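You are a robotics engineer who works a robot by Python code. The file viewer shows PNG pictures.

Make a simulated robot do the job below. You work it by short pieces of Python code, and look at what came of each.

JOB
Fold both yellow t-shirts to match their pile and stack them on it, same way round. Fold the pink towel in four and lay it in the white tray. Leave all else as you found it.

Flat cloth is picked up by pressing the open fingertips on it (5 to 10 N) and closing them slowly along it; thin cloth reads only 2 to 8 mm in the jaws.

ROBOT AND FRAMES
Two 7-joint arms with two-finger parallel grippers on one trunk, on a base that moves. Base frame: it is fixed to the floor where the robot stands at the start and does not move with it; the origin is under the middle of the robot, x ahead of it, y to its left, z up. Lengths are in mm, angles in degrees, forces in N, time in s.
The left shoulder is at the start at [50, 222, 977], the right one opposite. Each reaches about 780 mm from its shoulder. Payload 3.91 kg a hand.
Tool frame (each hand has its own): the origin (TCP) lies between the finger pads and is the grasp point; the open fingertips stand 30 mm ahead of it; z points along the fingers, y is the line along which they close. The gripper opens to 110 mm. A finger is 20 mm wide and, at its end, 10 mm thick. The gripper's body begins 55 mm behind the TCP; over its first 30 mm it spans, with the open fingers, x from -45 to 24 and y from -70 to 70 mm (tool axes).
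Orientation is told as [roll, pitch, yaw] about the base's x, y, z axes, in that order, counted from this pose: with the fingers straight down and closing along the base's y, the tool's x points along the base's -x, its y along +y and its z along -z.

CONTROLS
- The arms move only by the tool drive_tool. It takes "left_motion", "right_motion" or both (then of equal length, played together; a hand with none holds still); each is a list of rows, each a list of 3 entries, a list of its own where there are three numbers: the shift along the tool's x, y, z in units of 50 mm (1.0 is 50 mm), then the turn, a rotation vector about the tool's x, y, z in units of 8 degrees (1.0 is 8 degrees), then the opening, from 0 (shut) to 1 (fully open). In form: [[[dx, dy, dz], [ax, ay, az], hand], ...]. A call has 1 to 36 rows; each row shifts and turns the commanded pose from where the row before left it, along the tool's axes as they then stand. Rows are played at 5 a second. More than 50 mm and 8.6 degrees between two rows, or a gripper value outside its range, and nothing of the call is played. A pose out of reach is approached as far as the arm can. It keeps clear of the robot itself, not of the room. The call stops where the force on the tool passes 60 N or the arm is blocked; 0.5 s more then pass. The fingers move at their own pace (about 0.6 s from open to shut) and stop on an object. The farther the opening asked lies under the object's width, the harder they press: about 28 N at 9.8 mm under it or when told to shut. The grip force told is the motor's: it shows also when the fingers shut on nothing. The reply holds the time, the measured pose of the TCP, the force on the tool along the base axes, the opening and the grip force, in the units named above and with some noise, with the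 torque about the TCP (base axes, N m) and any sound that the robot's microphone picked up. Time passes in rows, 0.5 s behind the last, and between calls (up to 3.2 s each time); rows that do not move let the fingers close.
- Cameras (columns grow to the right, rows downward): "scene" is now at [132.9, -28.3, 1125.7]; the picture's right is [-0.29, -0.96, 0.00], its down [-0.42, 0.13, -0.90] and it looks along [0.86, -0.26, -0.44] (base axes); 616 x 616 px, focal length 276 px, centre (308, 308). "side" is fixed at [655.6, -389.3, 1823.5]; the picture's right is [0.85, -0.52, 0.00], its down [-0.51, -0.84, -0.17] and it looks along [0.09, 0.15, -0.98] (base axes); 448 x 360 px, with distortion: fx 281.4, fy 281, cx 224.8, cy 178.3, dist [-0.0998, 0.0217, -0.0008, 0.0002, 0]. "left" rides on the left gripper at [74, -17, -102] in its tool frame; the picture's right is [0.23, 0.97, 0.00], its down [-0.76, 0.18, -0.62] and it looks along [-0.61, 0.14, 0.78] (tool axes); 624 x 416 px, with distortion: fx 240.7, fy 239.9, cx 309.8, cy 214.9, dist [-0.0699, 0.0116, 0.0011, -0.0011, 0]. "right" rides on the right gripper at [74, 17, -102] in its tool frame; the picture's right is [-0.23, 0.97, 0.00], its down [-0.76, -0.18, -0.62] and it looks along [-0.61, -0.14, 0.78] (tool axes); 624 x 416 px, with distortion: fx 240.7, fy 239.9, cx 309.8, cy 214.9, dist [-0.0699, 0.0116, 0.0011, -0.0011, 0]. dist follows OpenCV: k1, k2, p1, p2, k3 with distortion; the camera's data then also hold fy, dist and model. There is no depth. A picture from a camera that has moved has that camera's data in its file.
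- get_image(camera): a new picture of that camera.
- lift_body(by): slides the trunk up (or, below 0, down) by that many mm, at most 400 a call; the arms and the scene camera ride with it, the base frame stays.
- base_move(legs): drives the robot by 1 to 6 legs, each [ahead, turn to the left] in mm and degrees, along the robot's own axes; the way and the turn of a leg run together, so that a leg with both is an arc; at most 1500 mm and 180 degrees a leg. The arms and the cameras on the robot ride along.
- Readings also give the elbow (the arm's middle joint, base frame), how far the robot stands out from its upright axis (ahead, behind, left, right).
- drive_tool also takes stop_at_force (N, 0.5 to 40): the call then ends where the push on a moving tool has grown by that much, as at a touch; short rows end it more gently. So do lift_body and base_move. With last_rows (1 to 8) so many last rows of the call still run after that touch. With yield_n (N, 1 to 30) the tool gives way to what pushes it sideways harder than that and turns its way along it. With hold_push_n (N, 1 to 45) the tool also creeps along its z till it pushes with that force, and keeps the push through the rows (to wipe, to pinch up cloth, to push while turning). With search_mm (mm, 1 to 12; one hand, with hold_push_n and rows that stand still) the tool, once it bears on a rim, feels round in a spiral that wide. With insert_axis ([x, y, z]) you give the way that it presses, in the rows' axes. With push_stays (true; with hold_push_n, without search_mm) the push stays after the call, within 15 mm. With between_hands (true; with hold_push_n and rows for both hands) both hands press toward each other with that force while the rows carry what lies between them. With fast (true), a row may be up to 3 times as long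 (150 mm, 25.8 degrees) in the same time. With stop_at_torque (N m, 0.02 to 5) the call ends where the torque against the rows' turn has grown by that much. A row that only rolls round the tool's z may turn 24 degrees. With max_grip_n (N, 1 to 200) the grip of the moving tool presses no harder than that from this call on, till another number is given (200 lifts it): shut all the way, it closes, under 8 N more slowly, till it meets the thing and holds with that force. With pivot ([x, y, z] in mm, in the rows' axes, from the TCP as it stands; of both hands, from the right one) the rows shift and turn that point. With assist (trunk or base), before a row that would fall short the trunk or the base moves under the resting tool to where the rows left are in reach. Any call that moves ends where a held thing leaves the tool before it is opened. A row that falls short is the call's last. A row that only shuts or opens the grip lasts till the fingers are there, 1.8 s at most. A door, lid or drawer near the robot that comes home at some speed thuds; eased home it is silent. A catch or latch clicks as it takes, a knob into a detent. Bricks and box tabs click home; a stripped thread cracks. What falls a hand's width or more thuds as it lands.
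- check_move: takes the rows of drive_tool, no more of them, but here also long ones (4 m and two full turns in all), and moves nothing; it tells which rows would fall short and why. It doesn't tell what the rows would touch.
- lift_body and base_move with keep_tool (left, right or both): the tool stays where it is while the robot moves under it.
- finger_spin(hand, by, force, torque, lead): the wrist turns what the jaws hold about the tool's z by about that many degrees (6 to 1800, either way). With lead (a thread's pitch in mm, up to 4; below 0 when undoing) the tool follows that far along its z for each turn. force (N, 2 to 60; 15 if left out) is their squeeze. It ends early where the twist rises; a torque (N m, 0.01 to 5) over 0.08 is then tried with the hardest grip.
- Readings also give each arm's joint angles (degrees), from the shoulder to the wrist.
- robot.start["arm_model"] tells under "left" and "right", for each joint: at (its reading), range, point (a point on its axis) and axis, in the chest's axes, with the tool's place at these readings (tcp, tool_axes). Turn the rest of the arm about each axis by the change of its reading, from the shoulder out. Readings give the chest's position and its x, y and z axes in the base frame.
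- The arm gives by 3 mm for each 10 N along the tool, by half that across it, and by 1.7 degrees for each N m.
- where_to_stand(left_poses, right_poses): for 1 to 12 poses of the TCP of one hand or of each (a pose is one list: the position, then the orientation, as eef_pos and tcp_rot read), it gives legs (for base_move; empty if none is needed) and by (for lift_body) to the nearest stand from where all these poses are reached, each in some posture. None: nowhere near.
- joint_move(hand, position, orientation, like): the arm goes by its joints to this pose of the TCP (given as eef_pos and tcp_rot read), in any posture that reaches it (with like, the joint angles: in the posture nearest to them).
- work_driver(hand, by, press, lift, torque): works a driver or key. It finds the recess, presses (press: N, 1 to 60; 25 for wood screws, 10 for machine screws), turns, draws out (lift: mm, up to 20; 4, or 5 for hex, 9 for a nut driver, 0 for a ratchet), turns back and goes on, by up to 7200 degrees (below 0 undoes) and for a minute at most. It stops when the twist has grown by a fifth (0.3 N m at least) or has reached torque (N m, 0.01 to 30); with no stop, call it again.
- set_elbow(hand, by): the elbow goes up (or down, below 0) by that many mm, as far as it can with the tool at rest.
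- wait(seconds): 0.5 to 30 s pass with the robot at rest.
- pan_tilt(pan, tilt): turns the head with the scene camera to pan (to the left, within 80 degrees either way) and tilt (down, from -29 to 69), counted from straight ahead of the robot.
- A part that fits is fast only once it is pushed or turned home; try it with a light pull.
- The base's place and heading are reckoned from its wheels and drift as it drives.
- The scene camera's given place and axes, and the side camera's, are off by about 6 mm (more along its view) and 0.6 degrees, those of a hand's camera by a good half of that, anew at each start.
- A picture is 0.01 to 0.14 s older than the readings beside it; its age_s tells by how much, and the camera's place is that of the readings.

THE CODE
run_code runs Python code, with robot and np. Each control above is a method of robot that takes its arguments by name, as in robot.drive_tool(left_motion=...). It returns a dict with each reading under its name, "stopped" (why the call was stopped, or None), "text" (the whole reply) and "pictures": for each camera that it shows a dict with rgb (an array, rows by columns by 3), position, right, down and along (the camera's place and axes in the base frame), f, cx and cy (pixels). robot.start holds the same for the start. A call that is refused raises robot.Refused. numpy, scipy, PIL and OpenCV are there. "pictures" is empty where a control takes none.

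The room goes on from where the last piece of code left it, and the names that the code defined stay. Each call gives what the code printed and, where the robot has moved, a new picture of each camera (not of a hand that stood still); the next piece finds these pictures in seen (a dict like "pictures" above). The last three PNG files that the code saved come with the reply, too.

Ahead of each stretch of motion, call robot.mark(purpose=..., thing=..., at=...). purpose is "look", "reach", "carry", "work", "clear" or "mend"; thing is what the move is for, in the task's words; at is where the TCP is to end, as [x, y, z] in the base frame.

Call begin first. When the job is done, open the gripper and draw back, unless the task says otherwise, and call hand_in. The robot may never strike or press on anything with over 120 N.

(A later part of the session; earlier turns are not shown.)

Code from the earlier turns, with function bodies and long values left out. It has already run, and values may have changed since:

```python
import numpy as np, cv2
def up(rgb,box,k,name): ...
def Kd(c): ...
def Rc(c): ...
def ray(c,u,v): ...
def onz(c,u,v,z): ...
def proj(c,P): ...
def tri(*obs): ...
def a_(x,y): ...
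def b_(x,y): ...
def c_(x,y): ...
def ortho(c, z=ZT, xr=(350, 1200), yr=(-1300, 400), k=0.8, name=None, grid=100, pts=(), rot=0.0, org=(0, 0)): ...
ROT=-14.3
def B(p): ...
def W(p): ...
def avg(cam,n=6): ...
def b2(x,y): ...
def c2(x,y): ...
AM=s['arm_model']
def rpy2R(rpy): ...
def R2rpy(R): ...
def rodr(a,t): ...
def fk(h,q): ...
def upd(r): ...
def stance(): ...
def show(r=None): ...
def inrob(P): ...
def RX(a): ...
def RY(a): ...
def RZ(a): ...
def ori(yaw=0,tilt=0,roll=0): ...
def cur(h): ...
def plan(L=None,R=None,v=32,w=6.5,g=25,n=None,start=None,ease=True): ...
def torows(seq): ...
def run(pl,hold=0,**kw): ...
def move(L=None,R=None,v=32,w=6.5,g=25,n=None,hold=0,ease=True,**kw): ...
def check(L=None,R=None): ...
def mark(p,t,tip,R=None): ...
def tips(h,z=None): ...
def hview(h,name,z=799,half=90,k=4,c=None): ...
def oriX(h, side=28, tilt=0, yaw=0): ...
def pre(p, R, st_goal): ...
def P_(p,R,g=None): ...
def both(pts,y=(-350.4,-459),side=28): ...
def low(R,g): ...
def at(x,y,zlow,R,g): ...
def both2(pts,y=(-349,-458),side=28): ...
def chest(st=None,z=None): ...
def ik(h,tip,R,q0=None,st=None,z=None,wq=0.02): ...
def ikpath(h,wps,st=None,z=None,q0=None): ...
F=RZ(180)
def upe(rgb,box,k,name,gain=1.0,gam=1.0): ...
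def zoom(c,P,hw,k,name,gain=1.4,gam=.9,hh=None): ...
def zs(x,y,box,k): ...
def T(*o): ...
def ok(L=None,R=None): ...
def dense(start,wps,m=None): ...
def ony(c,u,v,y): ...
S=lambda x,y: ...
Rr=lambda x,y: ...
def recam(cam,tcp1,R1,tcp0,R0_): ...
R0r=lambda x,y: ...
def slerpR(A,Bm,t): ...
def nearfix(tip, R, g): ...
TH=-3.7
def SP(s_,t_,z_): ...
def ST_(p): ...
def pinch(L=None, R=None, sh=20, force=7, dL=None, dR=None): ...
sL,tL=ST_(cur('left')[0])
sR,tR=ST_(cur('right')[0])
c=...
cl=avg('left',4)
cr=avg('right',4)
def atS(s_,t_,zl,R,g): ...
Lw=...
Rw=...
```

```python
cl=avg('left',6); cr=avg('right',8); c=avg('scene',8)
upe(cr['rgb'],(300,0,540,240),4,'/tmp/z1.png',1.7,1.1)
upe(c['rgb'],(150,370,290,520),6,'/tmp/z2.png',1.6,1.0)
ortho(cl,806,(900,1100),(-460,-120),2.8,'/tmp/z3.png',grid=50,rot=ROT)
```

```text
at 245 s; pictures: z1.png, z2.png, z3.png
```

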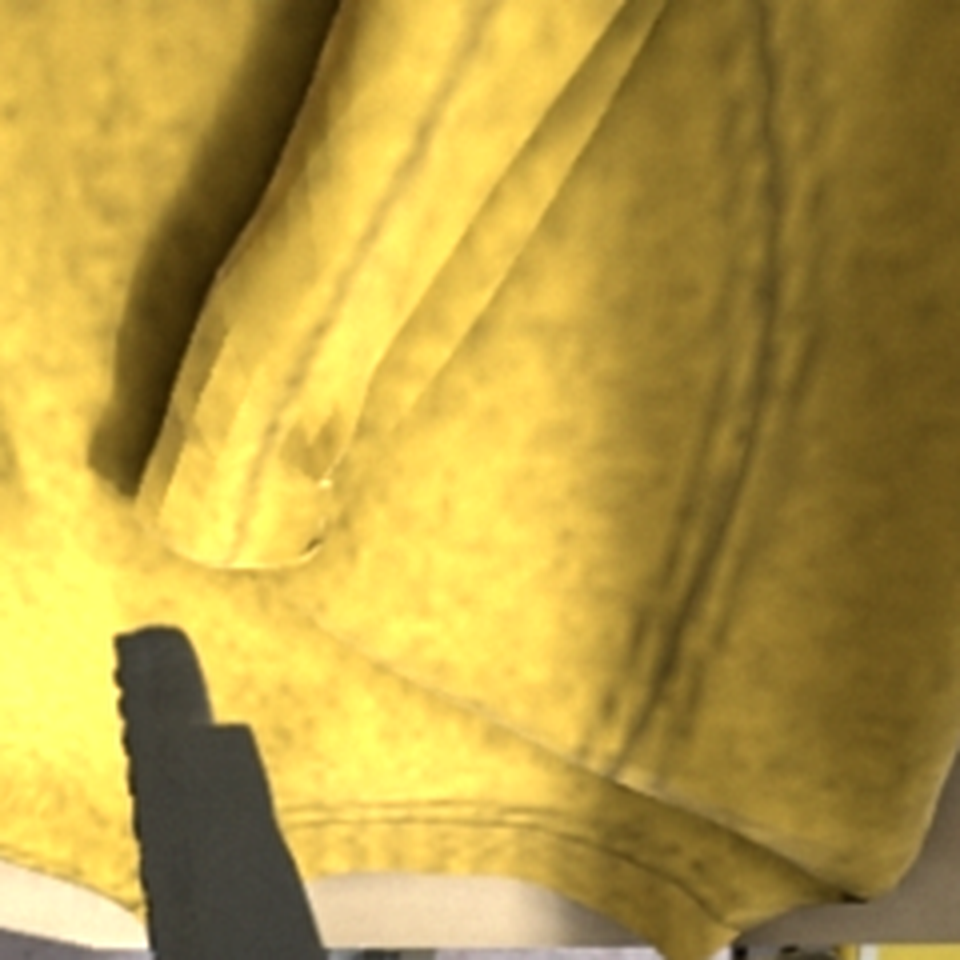

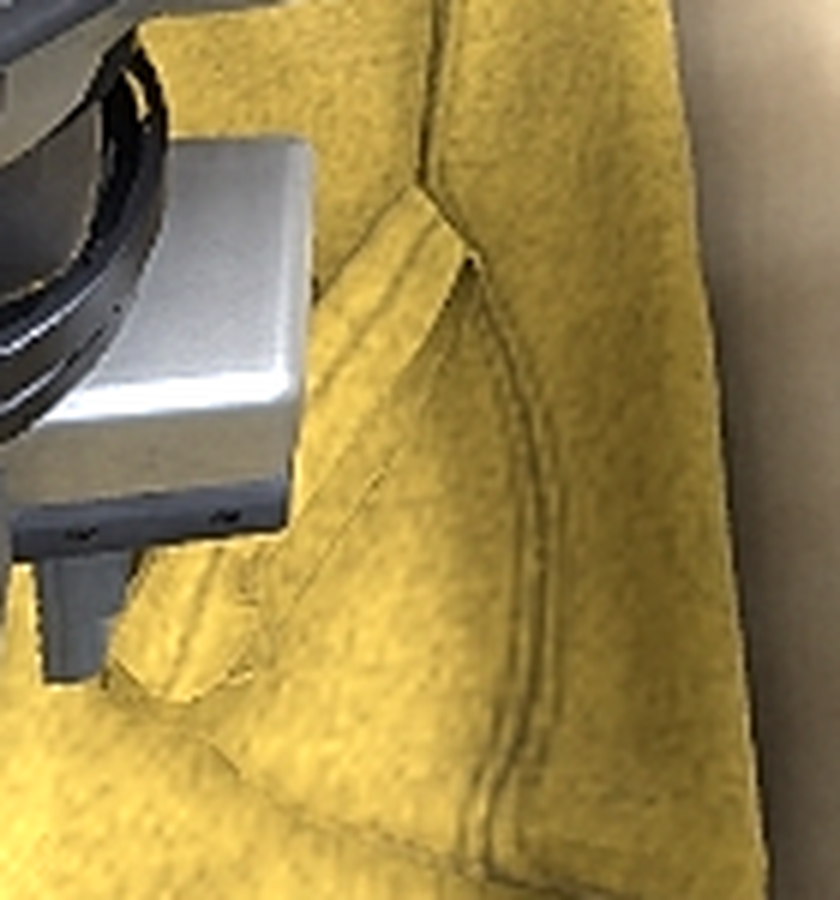

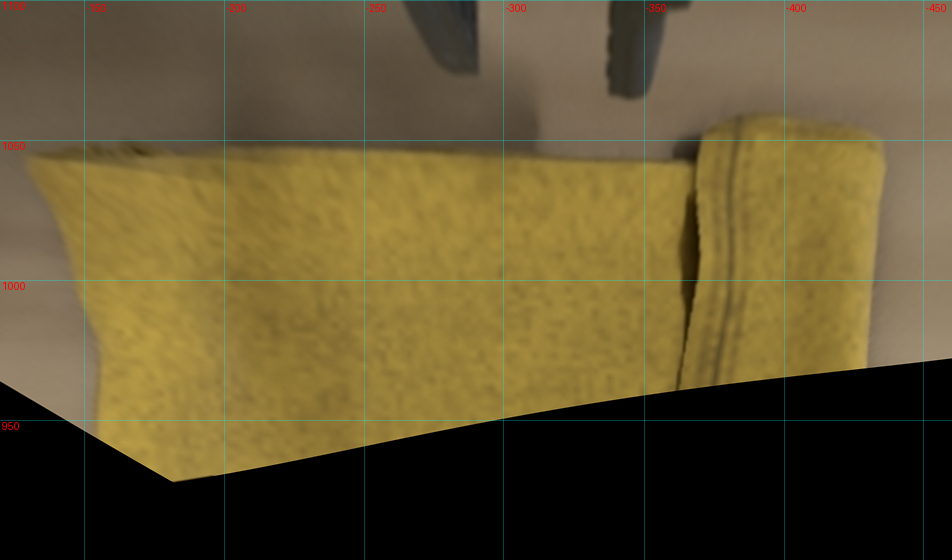

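```python
g2=np.array([395,-361,23.])
RRf=ori(TH,24)@F; RLn=ori(TH,0)
pr_,Rr_=pre([1012,-170,858],RRf,g2); pl_,Rl=pre([702,-62,855],RLn,g2)
print(pl_,pr_)
Lw=[([985,-290,875],slerpR(cur('left')[1],Rl,.4),34),(pl_,Rl,40)]
Rw=[([740,-470,890],slerpR(cur('right')[1],Rr_,.5),34),(pr_,Rr_,40)]
if ok(Lw,Rw):
    mark('reach','yellow t-shirt',[1020,-170,803],RRf)
    r=move(Lw,Rw,v=42,w=7.5)
    r=robot.base_move(legs=[[10,41]]); upd(r); show(r)
    cl=hview('left','/tmp/z1.png',z=805,half=80,k=5); cr=hview('right','/tmp/z2.png',z=808,half=80,k=5)
    c=avg('scene',6); ortho(c,806,(520,1120),(-620,0),1.5,'/tmp/o.png',grid=50,rot=ROT)
    print(cur('left')[0],cur('right')[0])
```

```text
[ 813.3 -337.3  855. ] [ 976.4 -622.2  858. ]
check: every row is in reach
t 248.7 stop None stance [ 385.4 -361.6  -18. ] chest z 1105.0
  left p [ 812.6 -337.4  885.5] rpyB [ -0.1  -0.2 -44.6] F [ 2.   0.8 -0.1] gap 38.2 gf 0.0 elb [ 775.4  -58.3 1140. ] q [ 100.   43. -108.  113.  -87.   77. -138.]
  right p [ 967.7 -613.8  885.7] rpyB [ -0.1  23.9 135.4] F [ 0.2  0.9 -0.3] gap 38.4 gf 0.1 elb [ 652.8 -666.4 1126. ] q [  96.    0. -116.   48.  -92.   68.   78.]
  tip left [ 812.7 -337.5  855.5] err [-0.7 -0.2  0.5] ang 0.2 rows 14
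  tip right [ 976.4 -622.3  858.3] err [-0.  -0.1  0.3] ang 0.2 rows 14
["left joints allow a turn about the tool's z of: [30.0, -310.0]", "right joints allow a turn about the tool's z of: [90.0, -250.0]", 'stops so far: 1']
t 251.1 stop None stance [ 395.7 -362.6   23.3] chest z 1105.0
  left p [700.2 -64.1 885.6] rpyB [-0.2 -0.2 -3.7] F [ 0.5  1.9 -0.6] gap 38.2 gf 0.1 elb [ 488.6  123.5 1140. ] q [ 100.   43. -108.  113.  -87.   77. -138.]
  right p [ 998.1 -172.3  885.1] rpyB [ -0.1  23.9 176.3] F [1.3 2.7 0.3] gap 38.4 gf 0.1 elb [ 794.8 -417.6 1126. ] q [  96.    0. -116.   48.  -92.   68.   78.]
[700.3 -64.2 855.6] [1010.2 -173.   857.7]
at 251 s; pictures: scene, right, left, side, z1.png, z2.png, o.png
```

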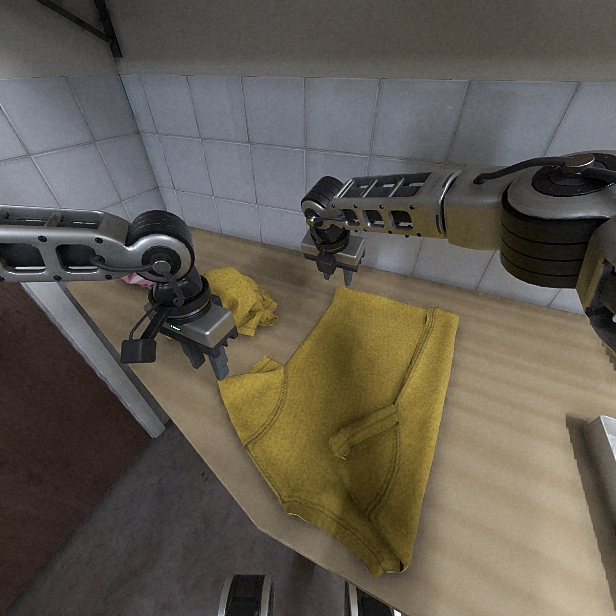

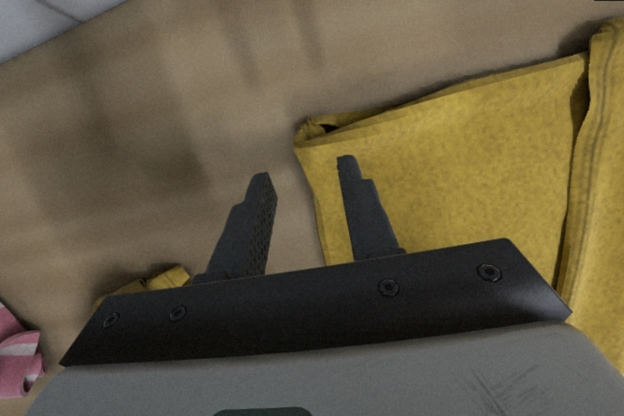

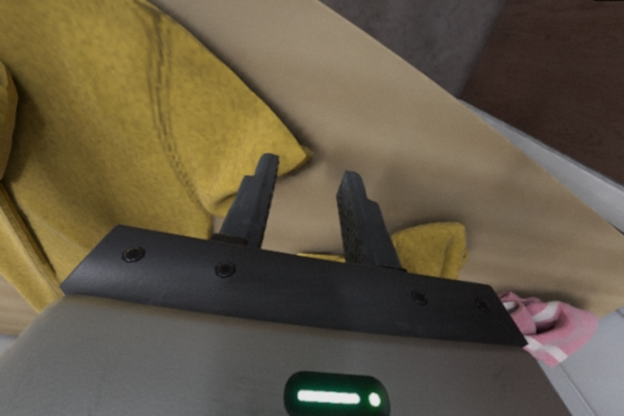

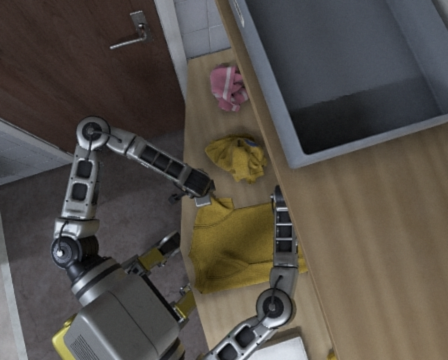

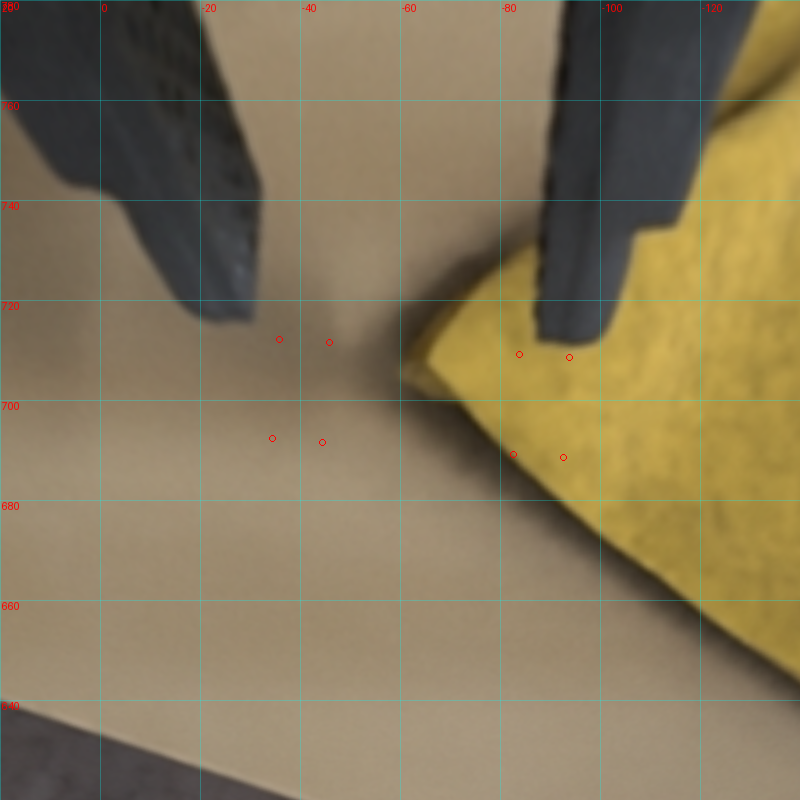

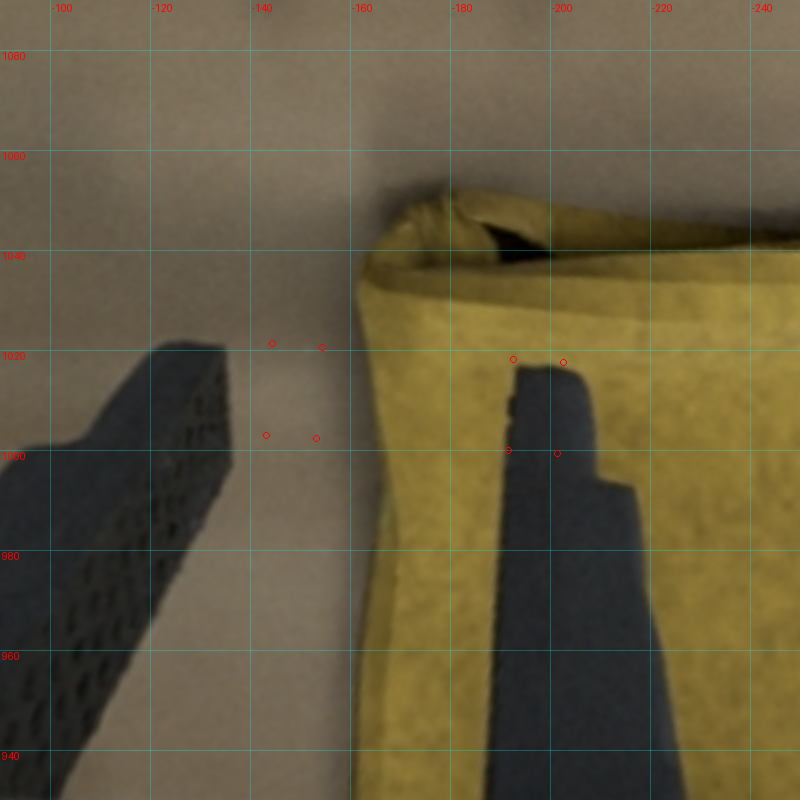

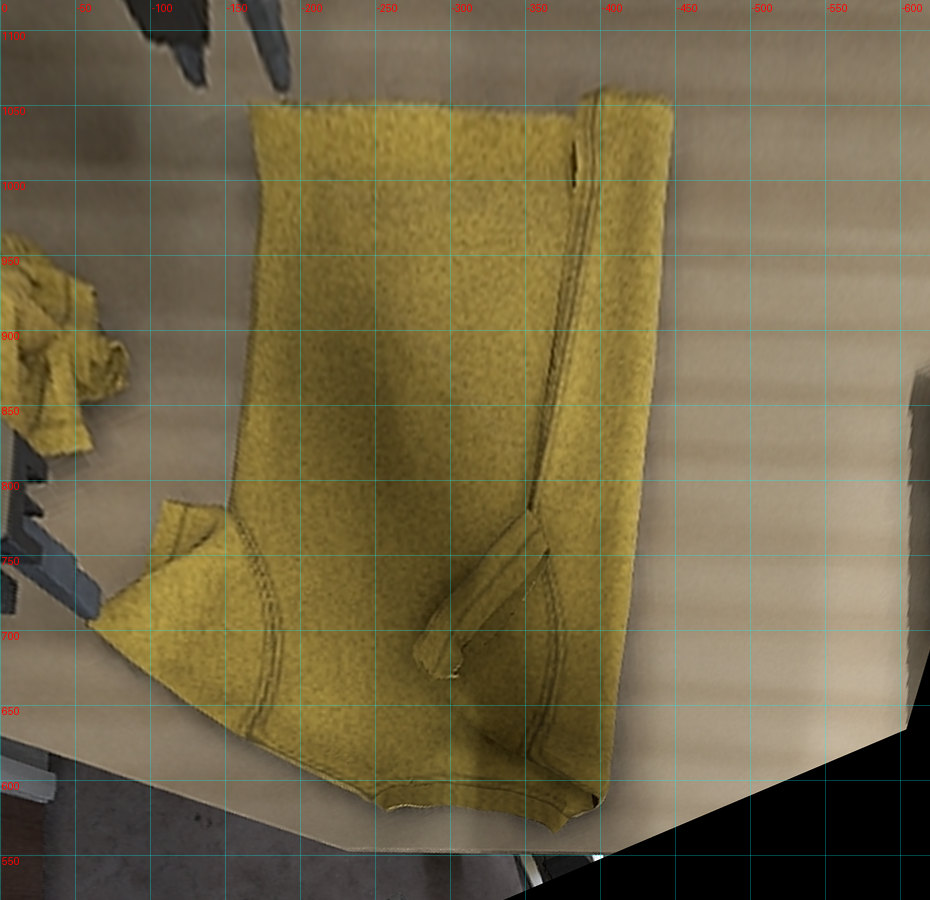

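```python
O=np.array([573,-306.]); TH=-5.2
RRf=ori(TH,24)@F; RLn=ori(TH,0)
tdir=RZ(TH)@np.array([0,1.,0])
mark('work','yellow t-shirt',[1024,-194,803],RRf)
r=pinch((703,-77,803,RLn,40),(1024,-176,804,RRf,40),sh=18,dL=-tdir,dR=-tdir)
```

```text
t 252.3 stop None stance [ 395.7 -362.5   23.3] chest z 1105.0
  left p [702.9 -76.7 837.1] rpyB [-0.1 -0.1 -5.3] F [1.  1.  0.9] gap 38.2 gf 0.0 elb [ 506.1  115.6 1116. ] q [  94.   40. -110.  111.  -94.   72. -137.]
  right p [1011.4 -174.9  839.2] rpyB [ -0.1  23.8 175. ] F [ 0.6 -0.7  3. ] gap 38.4 gf 0.0 elb [ 788.2 -403.8 1092. ] q [  89.   -3. -117.   39.  -93.   65.   76.]
  tip left [703.  -76.7 807.1] err [-0.   0.3  0.1] ang 0.2 rows 4
  tip right [1023.5 -175.9  811.8] err [-0.5  0.1 -0.3] ang 0.3 rows 4
["left joints allow a turn about the tool's z of: [30.0, -310.0]", "right joints allow a turn about the tool's z of: [90.0, -240.0]", 'stops so far: 1']
t 253.6 stop None stance [ 395.7 -362.5   23.3] chest z 1105.1
  left p [703.3 -77.2 832.4] rpyB [ 0.2 -0.1 -5.2] F [0.1 2.3 7.6] gap 38.0 gf 0.1 elb [ 508.6  114.2 1113. ] q [  94.   39. -111.  111.  -94.   72. -136.]
  right p [1013.8 -174.7  834. ] rpyB [  0.4  24.1 174.7] F [-0.1 -1.8  7. ] gap 38.4 gf 0.9 elb [ 783.5 -397.8 1085. ] q [  88.   -4. -117.   36.  -93.   65.   75.]
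  tip left [703.3 -77.1 802.4] err [ 0.3 -0.1 -0.6] ang 0.2 rows 6
  tip right [1025.9 -176.1  806.6] err [ 1.9 -0.1 -1.5] ang 0.5 rows 6
['left_mean force: [0.49, 2.2, 7.62]', 'right_mean force: [0.29, -1.17, 4.12]', "left joints allow a turn about the tool's z of: [30.0, -310.0]", "right joints allow a turn about the tool's z of: [90.0, -240.0]", 'stops so far: 1']
t 256.2 stop None stance [ 395.7 -362.5   23.3] chest z 1105.1
  left p [701.9 -94.6 832.1] rpyB [ 0.1 -0.4 -5.1] F [1.8 4.5 8.9] gap 6.1 gf 4.6 elb [ 517.3  108.1 1112. ] q [  93.   37. -110.  112.  -95.   72. -133.]
  right p [1012.8 -190.9  834.1] rpyB [  0.   24.3 174.6] F [0.2 1.6 7. ] gap 3.2 gf 27.8 elb [ 796.5 -420.3 1095. ] q [  90.    1. -118.   45.  -95.   64.   79.]
  tip left [702.1 -94.5 802.1] err [ 0.4  0.5 -0.3] ang 0.3 rows 11
  tip right [1025.1 -192.1  806.8] err [0.8 1.9 0.1] ang 0.4 rows 11
['left_mean force: [3.29, 3.44, 6.75]', 'right_mean force: [1.5, 2.28, 7.97]', "left joints allow a turn about the tool's z of: [40.0, -310.0]", "right joints allow a turn about the tool's z of: [90.0, -250.0]", 'stops so far: 1']
at 256 s; pictures: scene, right, left, side
```

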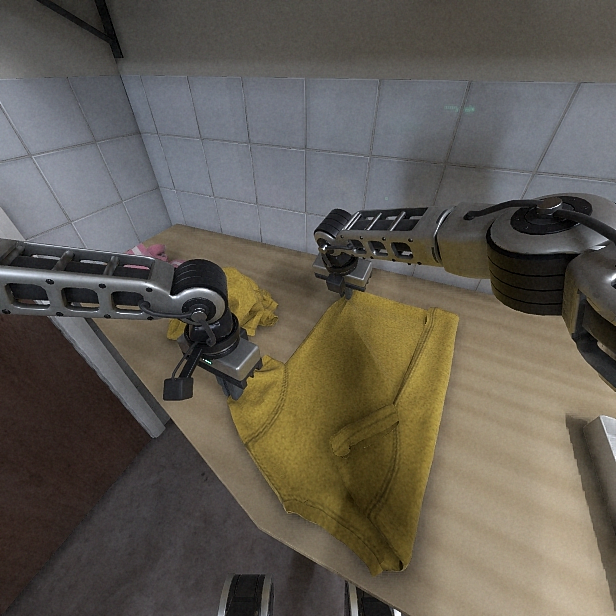

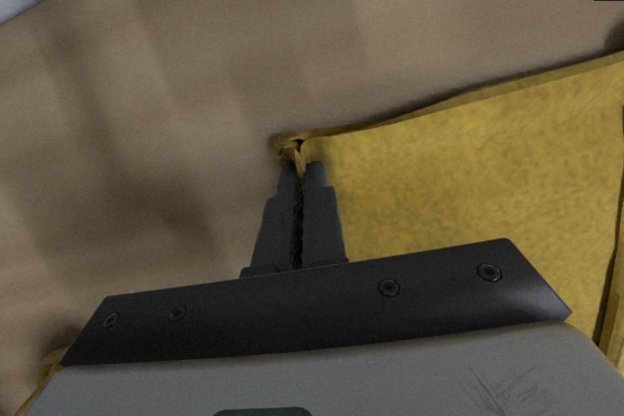

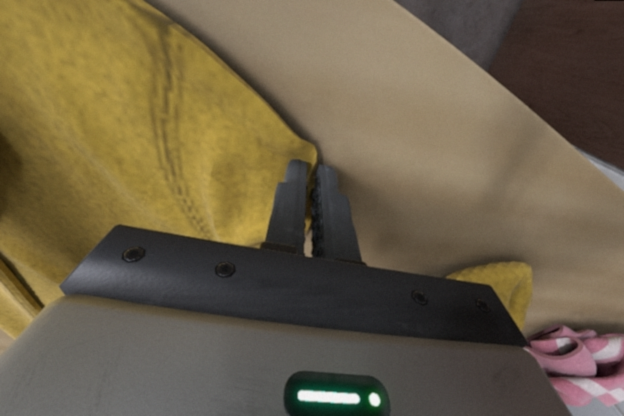

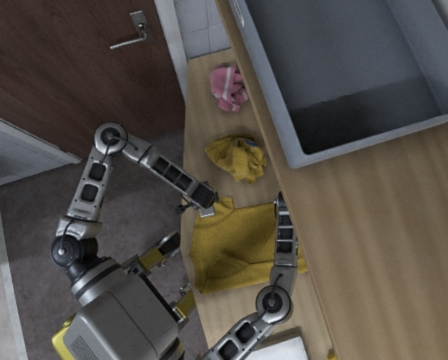

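```python
sL,tL=ST_(cur('left')[0]); sR,tR=ST_(cur('right')[0]); print(sL,tL,sR,tR)
Rw=[(SP(sR,151,815),ori(TH,24,0)@F,0),(SP(sR,136,832),ori(TH,23,4)@F,0),(SP(sR,101,844),ori(TH,22,11)@F,0),(SP(sR,66,836),ori(TH,21,17)@F,0),(SP(sR,49,823),ori(TH,20,20)@F,0)]
Lw=[(SP(sL,216,812),ori(TH,0,0),0),(SP(sL,184,850),ori(TH,0,5),0),(SP(sL,101,876),ori(TH,0,12),0),(SP(sL,22,856),ori(TH,0,15),0),(SP(sL,-15,828),ori(TH,0,15),0)]
if ok(Lw,Rw):
    mark('work','yellow t-shirt',Rw[-1][0],Rw[-1][1])
    r=move(Lw,Rw,v=18)
    cl=avg('left',4); cr=avg('right',4); c=avg('scene',4)
    ortho(cl,806,(540,800),(-450,-150),3,'/tmp/z1.png',grid=50,rot=ROT)
    ortho(cr,806,(900,1120),(-470,-170),3,'/tmp/z2.png',grid=50,rot=ROT)
```

```text
109.41976488464256 222.30523283689288 439.95271586405215 154.40323558660762
check: every row is in reach
t 260.2 stop None stance [ 395.7 -362.5   23.3] chest z 1105.8
  left p [ 679.1 -338.9  852.9] rpyB [15.   0.6 -5.2] F [-0.3  3.  -0.4] gap 6.1 gf 3.6 elb [ 649.6 -115.1 1127. ] q [  95.  -14. -107.   98.  -88.   86.  -96.]
  right p [1004.4 -306.8  846.1] rpyB [-21.   18.6 167.6] F [0.2 0.3 1.2] gap 3.2 gf 27.7 elb [ 820.4 -603.1 1122. ] q [  96.   37. -117.   85. -103.   45.   89.]
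  tip left [ 679.5 -331.1  823.9] err [-1.1 -0.2 -4.1] ang 0.6 rows 17
  tip right [1015.4 -298.2  819.6] err [-0.1 -1.2 -3.4] ang 0.3 rows 17
["left joints allow a turn about the tool's z of: [70.0, -270.0]", "right joints allow a turn about the tool's z of: [80.0, -260.0]", 'stops so far: 1']
at 261 s; pictures: scene, right, left, side, z1.png, z2.png
```

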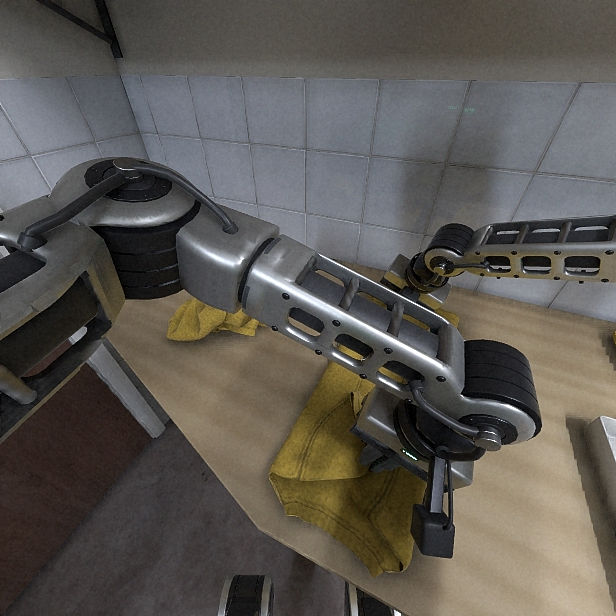

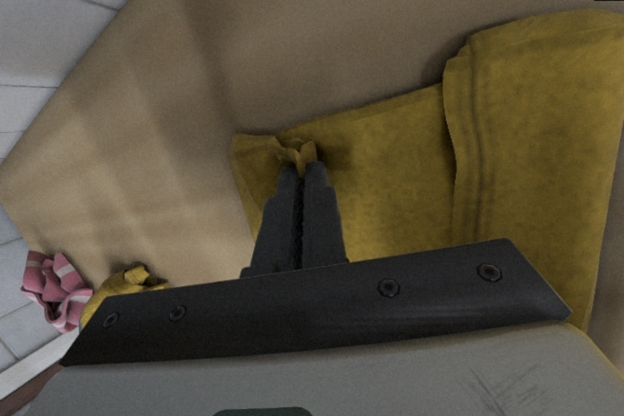

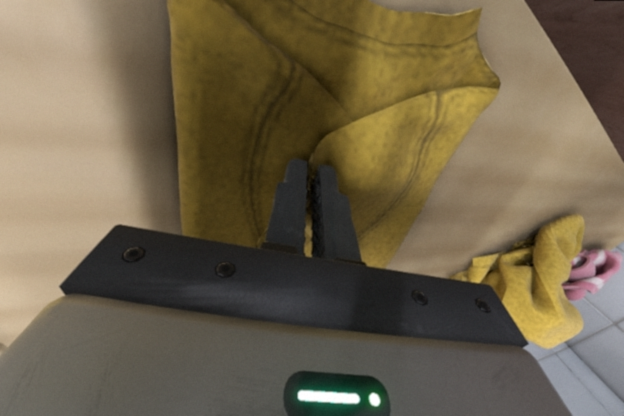

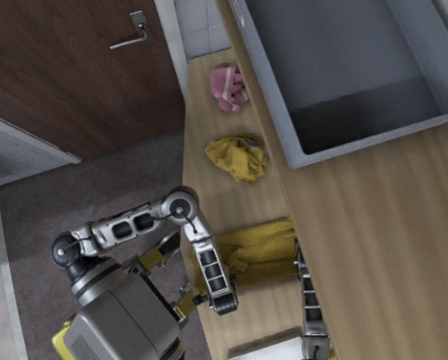

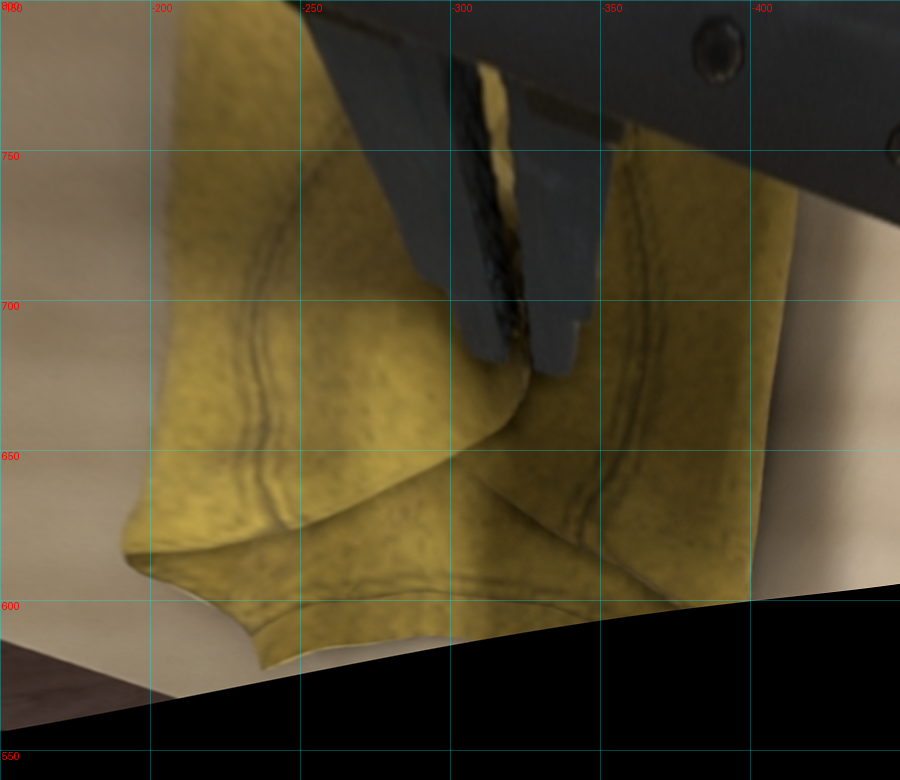

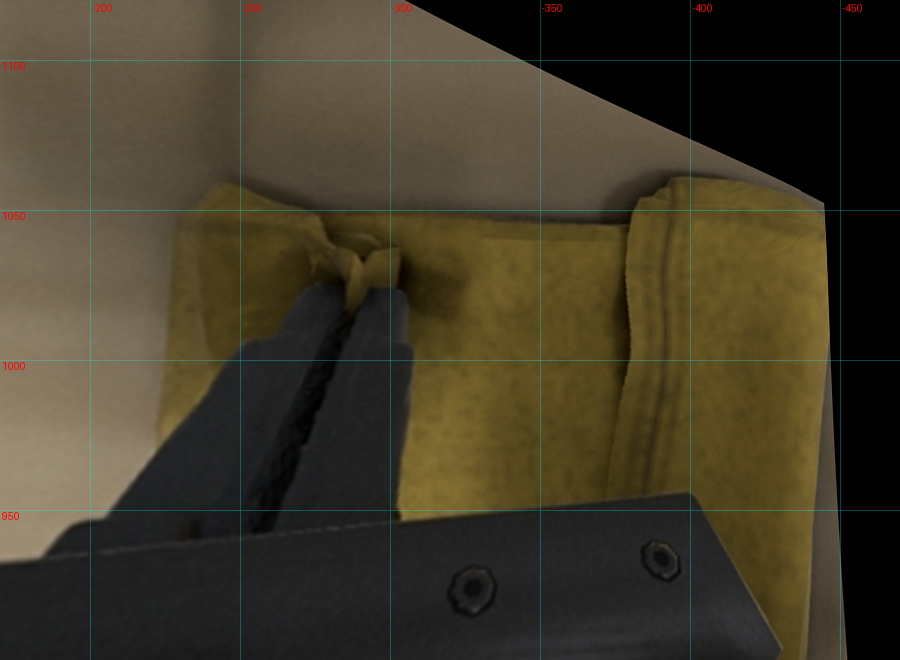

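```python
for z in (806,814):
    print(z)
    for u,v in ((330,362),(313,392),(296,425),(270,472)): p=B(onz(c,u,v,z)); print(' S',p,ST_(p))
    for u,v in ((229,152),(240,195),(253,235)): p=B(onz(cr,u,v,z)); print(' R',p,ST_(p))
    for u,v in ((611,160),(600,240),(590,330)): p=B(onz(cr,u,v,z)); print(' Rr',p,ST_(p))
    for u,v in ((390,264),(425,205),(465,140)): p=B(onz(cl,u,v,z)); print(' L',p,ST_(p))
    for u,v in ((168,10),(175,110),(181,220)): p=B(onz(cl,u,v,z)); print(' Lr',p,ST_(p))
print(B(cr['position']),B(cl['position']),B(c['position']))
```

```text
806
 S [ 820.6 -228.7  806. ] [239.6  99.4]
 S [ 749.9 -223.1  806. ] [168.7  98.6]
 S [ 686.6 -220.5  806. ] [105.4  95.5]
 S [ 612.9 -215.1  806. ] [31.5 94.1]
 R [1048.9 -232.6  806. ] [467.2 116.2]
 R [1014.2 -227.   806. ] [432.3 118.7]
 R [ 977.9 -223.9  806. ] [395.8 118.5]
 Rr [ 990.4 -443.1  806. ] [428.1 -98.7]
 Rr [ 949.6 -440.6  806. ] [387.3 -99.9]
 Rr [ 890.5 -439.2  806. ] [ 328.3 -103.9]
 L [ 809.4 -207.9  806. ] [226.5 119.2]
 L [ 721.8 -203.8  806. ] [138.9 115.2]
 L [ 655.7 -197.8  806. ] [ 72.5 115.2]
 Lr [ 603.4 -400.1  806. ] [ 38.8 -91. ]
 Lr [ 646.5 -404.2  806. ] [ 82.1 -91.1]
 Lr [ 722.7 -414.3  806. ] [158.9 -94.3]
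814
 S [ 814.8 -230.4  814. ] [233.9  97.2]
 S [ 745.4 -224.9  814. ] [164.4  96.4]
 S [ 683.3 -222.3  814. ] [102.3  93.4]
 S [ 611. -217.  814.] [29.8 92.1]
 R [1048.1 -240.   814. ] [467.1 108.8]
 R [1015.3 -234.7  814. ] [434.  111.1]
 R [ 981.  -231.7  814. ] [399.5 110.9]
 Rr [ 992.8 -439.   814. ] [430.1 -94.4]
 Rr [ 954.2 -436.6  814. ] [391.5 -95.5]
 Rr [ 898.3 -435.4  814. ] [335.7 -99.3]
 L [ 797.8 -217.2  814. ] [215.8 108.8]
 L [ 715.1 -213.4  814. ] [133.2 105.1]
 L [ 652.7 -207.7  814. ] [ 70.5 105.1]
 Lr [ 603.4 -398.7  814. ] [ 38.6 -89.5]
 Lr [ 644.1 -402.5  814. ] [ 79.5 -89.7]
 Lr [ 716. -412.  814.] [152.  -92.6]
[1034.1 -368.2  953.1] [ 602.8 -374.4  948.5] [ 512.3 -314.6 1228.7]
at 261 s; pictures: none, as the robot has not moved
```

```python
Rw=[(SP(sR+2,33,821),ori(TH,20,20)@F,0)]; Lw=[(SP(sL,-16,826),ori(TH,0,14),0)]
Rw2=[atS(sR+2,30,815,ori(TH,20,10)@F,26),atS(sR+2,6,814,ori(TH,20,-3)@F,22),atS(sR+1,-20,814,ori(TH,20,-6)@F,22),atS(sR-4,-34,855,ori(TH,20,-4)@F,30)]
Lw2=[atS(sL,-16,822,ori(TH,0,6),28),atS(sL,-42,821,ori(TH,0,-3),22),atS(sL,-68,820,ori(TH,0,-9),22),atS(sL,-76,860,ori(TH,0,-14),30)]
if ok(Lw+Lw2,Rw+Rw2):
    r=move(Lw,Rw,n=2,ease=False)
    mark('clear','yellow t-shirt',Rw2[-1][0],Rw2[-1][1])
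    r=move(Lw2,Rw2,v=14,g=12)
```

```text
check: every row is in reach
t 265.1 stop None stance [ 395.7 -362.5   23.3] chest z 1105.8
  left p [ 680.5 -339.3  854.8] rpyB [14.1  0.2 -5.2] F [-0.2  3.2 -0.3] gap 5.9 gf 3.9 elb [ 649.8 -112.  1128. ] q [  96.  -14. -106.   99.  -89.   86.  -96.]
  right p [1004.7 -322.4  847.4] rpyB [-21.   18.5 167.6] F [-0.4  1.3  1.2] gap 3.2 gf 28.3 elb [ 817.8 -617.1 1123. ] q [  96.   40. -117.   87. -103.   45.   88.]
  tip left [ 681.1 -332.   825.7] err [ 0.5 -0.2 -0.3] ang 0.2 rows 2
  tip right [1015.7 -313.8  820.8] err [-0.5 -0.7 -0.2] ang 0.3 rows 2
["left joints allow a turn about the tool's z of: [70.0, -270.0]", "right joints allow a turn about the tool's z of: [90.0, -260.0]", 'stops so far: 1']
t 267.8 stop None stance [ 395.7 -362.5   23.3] chest z 1104.9
  left p [ 675.3 -383.8  895.6] rpyB [-14.   -0.2  -5.1] F [ 0.9  0.3 -0.3] gap 29.3 gf 0.0 elb [ 638.8  -52.8 1106. ] q [  90.   -2.  -95.  107.  -89.   71. -100.]
  right p [ 994.  -376.4  887.6] rpyB [  4.3  20.3 176.5] F [ 2.3  1.9 -0.2] gap 30.2 gf 0.0 elb [ 814.1 -602.6 1167.1] q [ 107.   36. -123.   89.  -97.   68.   82.]
  tip left [ 674.8 -391.   866.5] err [-0.3  0.6  0.4] ang 0.2 rows 11
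  tip right [1004.2 -379.2  859.5] err [ 0.1  0.1 -0.6] ang 0.4 rows 11
["left joints allow a turn about the tool's z of: [70.0, -270.0]", "right joints allow a turn about the tool's z of: [90.0, -250.0]", 'stops so far: 1']
at 268 s; pictures: scene, right, left, side
```

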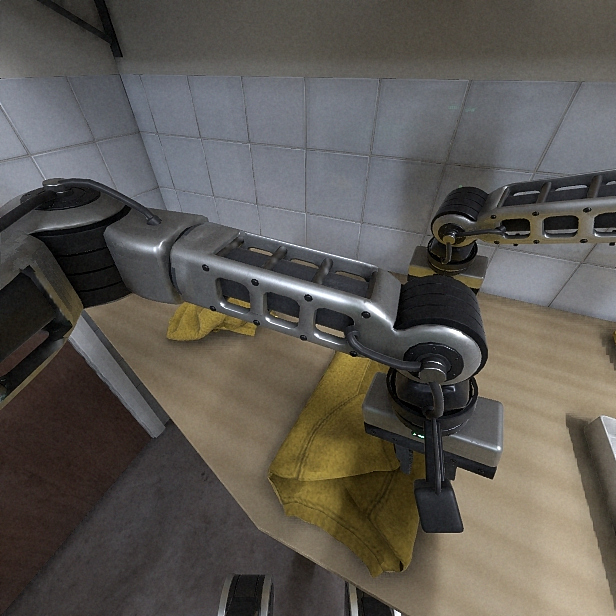

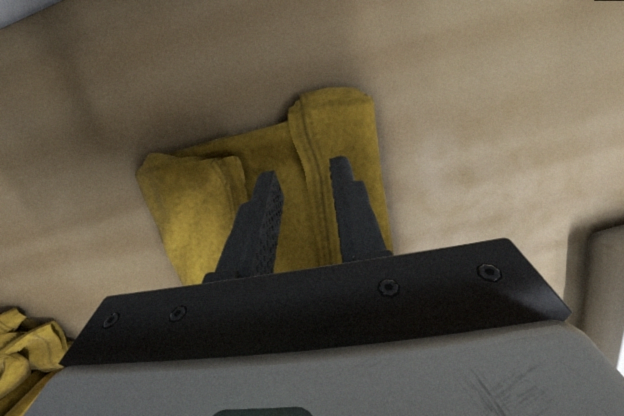

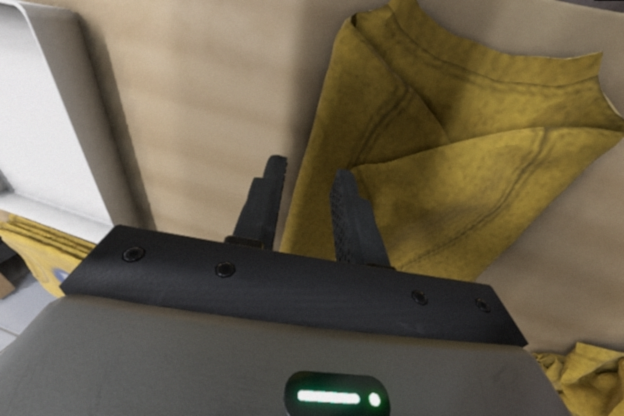

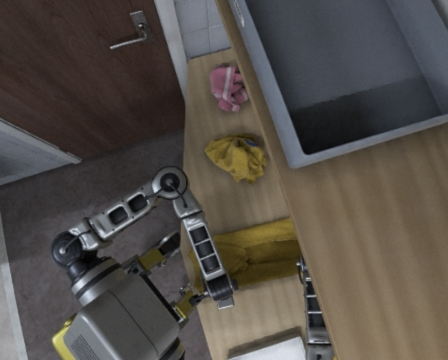

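```python
for h in ('left','right'): print([j['range'] for j in AM[h]['joints']] if 'joints' in AM[h] else AM[h].keys())
import time; t0=time.time(); ik('left',[1000,-300,850],ori(0,20)); print(time.time()-t0)
```

```text
dict_keys(['at', 'range', 'point', 'axis', 'slides', 'tcp', 'tool_axes'])
dict_keys(['at', 'range', 'point', 'axis', 'slides', 'tcp', 'tool_axes'])
0.04473233222961426
at 268 s; pictures: none, as the robot has not moved
```

```python
print(AM['left']['range'],AM['right']['range'])
qL0=np.array([90,20,-105,70,-95,65,-110.]); qR0=np.array([95,5,-115,70,-90,65,80.])
def tryplace(st,zc,tl,tr,aL=72,aR=-58,rl=(0,0,0),rr=(20,15,10),verbose=False):
    out=[]
    for h,a,t,q,fl,rol in (('left',aL,tl,qL0,np.eye(3),rl),('right',aR,tr,qR0,F,rr)):
        for (y,z),ro in zip(((-712,1040),(-905,850),(-955,852)),rol):
            q,e,an,pts=ik(h,[1027+a,y,z],RX(ro)@ori(0,t)@fl,q,st,zc)
            out.append(round(e+3*an,1))
            if verbose: print(h,q.round(),round(e,1),pts[3].round(),pts[5].round())
    return out
for hd in (-20,-28,-36):
    for yb in (-700,-750,-800):
        print(hd,yb,tryplace(np.array([400,yb,hd]),1120,25,45))
```

```text
[[-66.0, 170.0], [-23.0, 147.0], [-147.0, 147.0], [2.0, 144.0], [-164.0, 164.0], [-115.0, 115.0], [-172.0, 172.0]] [[-66.0, 170.0], [-23.0, 147.0], [-147.0, 147.0], [2.0, 144.0], [-164.0, 164.0], [-115.0, 115.0], [-172.0, 172.0]]
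-20 -700 [np.float64(0.0), np.float64(42.8), np.float64(76.3), np.float64(0.0), np.float64(0.0), np.float64(0.0)]
-20 -750 [np.float64(0.0), np.float64(11.9), np.float64(42.5), np.float64(0.0), np.float64(0.0), np.float64(0.0)]
-20 -800 [np.float64(0.0), np.float64(0.0), np.float64(11.6), np.float64(0.0), np.float64(0.0), np.float64(0.0)]
-28 -700 [np.float64(0.0), np.float64(10.6), np.float64(43.6), np.float64(0.0), np.float64(0.0), np.float64(0.0)]
-28 -750 [np.float64(0.0), np.float64(0.0), np.float64(10.3), np.float64(0.0), np.float64(0.0), np.float64(0.0)]
-28 -800 [np.float64(0.0), np.float64(0.0), np.float64(0.0), np.float64(32.5), np.float64(0.0), np.float64(0.0)]
-36 -700 [np.float64(0.0), np.float64(0.0), np.float64(11.5), np.float64(0.3), np.float64(0.0), np.float64(0.0)]
-36 -750 [np.float64(0.0), np.float64(0.0), np.float64(0.0), np.float64(38.9), np.float64(0.0), np.float64(0.0)]
-36 -800 [np.float64(0.0), np.float64(0.0), np.float64(0.0), np.float64(81.5), np.float64(0.0), np.float64(0.0)]
at 268 s; pictures: none, as the robot has not moved
```

```python
def okq(L=None,R=None,n=30):
    a={h+'_motion':torows(q) for h,q in plan(L,R,n=n,ease=False).items()}
    return robot.check_move(**a)['text']
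def tostance(p,R,st):  # pose given for stance st -> same pose relative to the robot as it stands now
    return pre(p,R,st)
stp=np.array([400,-760,-28.])
for fl,nl in ((np.eye(3),'Lin'),(F,'Lout')):
  for fr,nr in ((F,'Rin'),(np.eye(3),'Rout')):
    for tl,tr,sp in ((25,45,130),(25,45,156),(20,50,156)):
        a=tostance([1027+78,-830,930],ori(0,tl)@fl,stp); b=tostance([1027+78-sp,-830,930],RX(10)@ori(0,tr)@fr,stp)
        a0=tostance([1000,-600,930],ori(0,tl)@fl,stp); b0=tostance([760,-950,930],RX(10)@ori(0,tr)@fr,stp)
        t=okq([(a0[0],a0[1],0),(a[0],a[1],0)],[(b0[0],b0[1],0),(b[0],b[1],0)])
        print(nl,nr,tl,tr,sp,t[:330].replace('\n',' | '))
```

```text
Lin Rin 25 45 130 every row is in reach
Lin Rin 25 45 156 every row is in reach
Lin Rin 20 50 156 every row is in reach
Lin Rout 25 45 130 right hand would fall short: row 15, 16, 17, 18, 19, 20, 21, 22, 23, 24, 25, 26 (row 15: joint 3, 7 at its end (1 is at the shoulder); short by 15.0 mm and 7.0 degrees; another posture of the arm reaches the last pose; with assist the robot looks for a place from which the rows are in reach)
Lin Rout 25 45 156 right hand would fall short: row 15, 16, 17, 18, 19, 20, 21, 22, 23, 24, 25, 26 (row 15: joint 3, 7 at its end (1 is at the shoulder); short by 14.0 mm and 7.0 degrees; the last pose is in reach with the trunk moved by 50.0 mm; with assist the robot looks for a place from which the rows are in reach)
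Lin Rout 20 50 156 right hand would fall short: row 20, 21, 22, 23, 24, 25, 26, 27, 28, 29, 30 (row 20: the arm would meet the robot's body; short by 7.0 mm and 4.0 degrees; the last pose is in reach with the trunk moved by 50.0 mm; with assist the robot looks for a place from which the rows are in reach)
Lout Rin 25 45 130 left hand would fall short: row 9, 10, 11, 12, 13, 14, 15, 16, 17, 18, 19, 20, 21, 23, 24, 25, 26, 27, 28, 29, 30 (row 9: joint 7 at its end (1 is at the shoulder); short by 8.0 mm and 1.0 degrees; another posture of the arm reaches the last pose; with assist the robot looks for a place from which the rows are in reach)
Lout Rin 25 45 156 left hand would fall short: row 9, 10, 11, 12, 13, 14, 15, 16, 17, 18, 19, 20, 21, 22, 23, 24, 25, 26, 27, 28, 29, 30 (row 9: joint 7 at its end (1 is at the shoulder); short by 7.0 mm and 1.0 degrees; another posture of the arm reaches the last pose; with assist the robot looks for a place from which the rows are in reach) | righ
Lout Rin 20 50 156 left hand would fall short: row 9, 10, 11, 12, 13, 14, 15, 16, 17, 18, 19, 20, 21, 22, 23, 24, 25, 26, 27, 28, 29, 30 (row 9: joint 7 at its end (1 is at the shoulder); short by 10.0 mm and 2.0 degrees; another posture of the arm reaches the last pose; with assist the robot looks for a place from which the rows are in reach) | rig
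Lout Rout 25 45 130 left hand would fall short: row 9, 10, 11, 12, 13, 14, 15, 16, 17, 18, 19, 20, 21, 22, 23, 24, 25, 26, 27, 28, 29, 30 (row 9: joint 7 at its end (1 is at the shoulder); short by 17.0 mm and 3.0 degrees; another posture of the arm reaches the last pose; with assist the robot looks for a place from which the rows are in reach) | rig
Lout Rout 25 45 156 left hand would fall short: row 9, 10, 11, 12, 13, 14, 15, 16, 17, 18, 19, 20, 21, 22, 23, 24, 25, 26, 27, 28, 29, 30 (row 9: joint 7 at its end (1 is at the shoulder); short by 16.0 mm and 3.0 degrees; another posture of the arm reaches the last pose; with assist the robot looks for a place from which the rows are in reach) | rig
Lout Rout 20 50 156 left hand would fall short: row 9, 10, 11, 12, 13, 14, 15, 16, 17, 18, 19, 20, 21, 22, 23, 24, 25, 26, 27, 28, 29, 30 (row 9: joint 7 at its end (1 is at the shoulder); short by 21.0 mm and 4.0 degrees; another posture of the arm reaches the last pose; with assist the robot looks for a place from which the rows are in reach) | rig
at 268 s; pictures: scene, side
```

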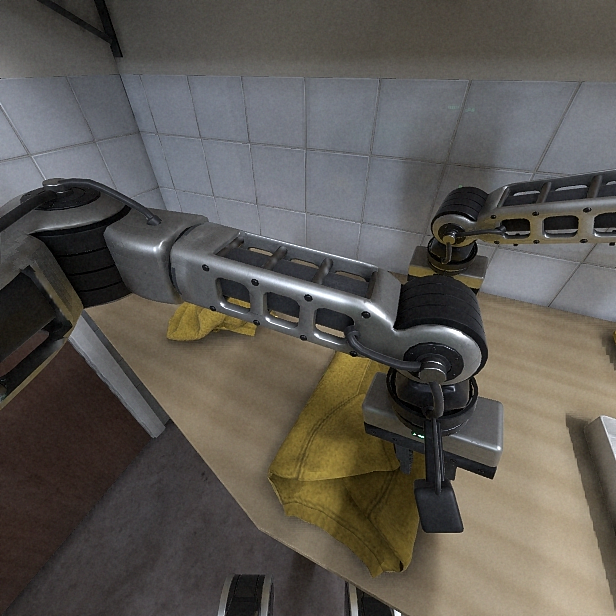

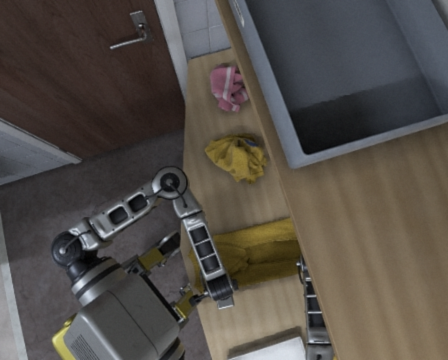

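```python
for tl,tr,ro in ((25,45,10),(25,45,0),(25,40,0),(28,40,0)):
  for sp in (130,110,90,60):
    a=tostance([1027+78,-830,930],ori(0,tl),stp); b=tostance([1027+78-sp,-830,930],RX(ro)@ori(0,tr)@F,stp)
    a0=tostance([1000,-600,930],ori(0,tl),stp); b0=tostance([760,-950,930],RX(ro)@ori(0,tr)@F,stp)
    t=okq([(a0[0],a0[1],0),(a[0],a[1],0)],[(b0[0],b0[1],0),(b[0],b[1],0)])
    print(tl,tr,ro,sp,t[:200].replace('\n',' | '))
```

```text
25 45 10 130 every row is in reach
25 45 10 110 every row is in reach
25 45 10 90 every row is in reach
25 45 10 60 every row is in reach
25 45 0 130 every row is in reach
25 45 0 110 every row is in reach
25 45 0 90 every row is in reach
25 45 0 60 left hand would fall short: row 30 (row 30: the arm would meet the other arm; short by 21.0 mm and 0.0 degrees; another posture of the arm reaches the last pose; with assist the robot looks for a plac
25 40 0 130 every row is in reach
25 40 0 110 every row is in reach
25 40 0 90 left hand would fall short: row 30 (row 30: the arm would meet the other arm; short by 12.0 mm and 0.0 degrees; another posture of the arm reaches the last pose; with assist the robot looks for a plac
25 40 0 60 left hand would fall short: row 30 (row 30: the arm would meet the other arm; short by 20.0 mm and 0.0 degrees; another posture of the arm reaches the last pose; with assist the robot looks for a plac
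28 40 0 130 every row is in reach
28 40 0 110 right hand would fall short: row 30 (row 30: the arm would meet the other arm; short by 8.0 mm and 0.0 degrees; another posture of the arm reaches the last pose; with assist the robot looks for a plac
28 40 0 90 left hand would fall short: row 30 (row 30: the arm would meet the other arm; short by 20.0 mm and 0.0 degrees; another posture of the arm reaches the last pose; with assist the robot looks for a plac
28 40 0 60 left hand would fall short: row 30 (row 30: the arm would meet the other arm; short by 27.0 mm and 0.0 degrees; another posture of the arm reaches the last pose; with assist the robot looks for a plac
at 268 s; pictures: scene, side
```

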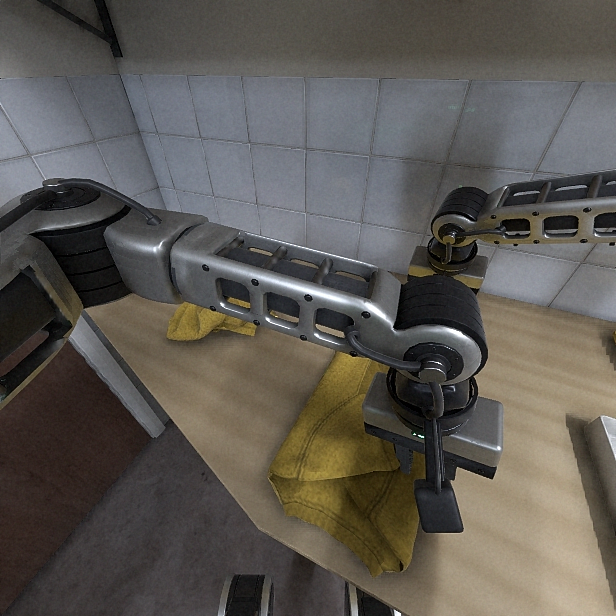

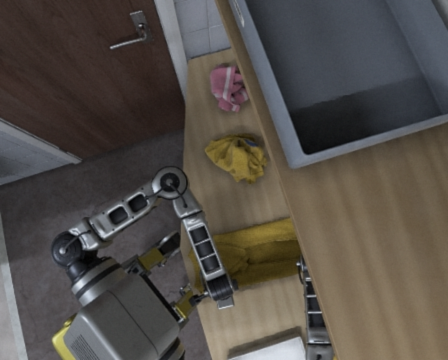

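```python
g3=np.array([412,-359,0.])
HL=oriX('left',24,0,-3); HR=oriX('right',24,0,-3)
pl_,Rl=pre([1014,-283,856],HL,g3); pr_,Rr_=pre([1012,-410,856],HR,g3)
print(pl_,pr_)
Lw=[([780,-200,890],slerpR(cur('left')[1],Rl,.5),32),(pl_,Rl,36)]
Rw=[([990,-290,875],slerpR(cur('right')[1],Rr_,.5),32),(pr_,Rr_,36)]
print(ok(Lw,Rw))
for zc in (1105,1060):
    ikpath('left',[([1023,-283,810],HL)],st=g3,z=zc,q0=np.array([84,33,-99,62,-86,51,-64.])); ikpath('right',[([1023,-410,810],HR)],st=g3,z=zc,q0=np.array([88,20,-108,52,-76,48,-65.]))
```

```text
[918.5 -54.6 856. ] [ 966.9 -172.   856. ]
check: every row is in reach
True
[1023 -283  810] q [ 80.   9. -89.  30. -70.  75. -77.] err 0.0 0.0 elb [ 755. -110. 1056.] wr [1028. -194. 1011.]
[1023 -410  810] q [  83.    9. -100.   35.  -62.   68.  -67.] err 0.0 0.0 elb [ 757. -608. 1068.] wr [1018. -499. 1011.]
[1023 -283  810] q [ 85.  11. -90.  35. -69.  78. -73.] err 0.0 0.0 elb [ 757.  -97. 1034.] wr [1028. -194. 1011.]
[1023 -410  810] q [  88.   11. -100.   40.  -61.   70.  -64.] err 0.0 0.0 elb [ 758. -618. 1048.] wr [1018. -499. 1011.]
at 268 s; pictures: scene, side
```

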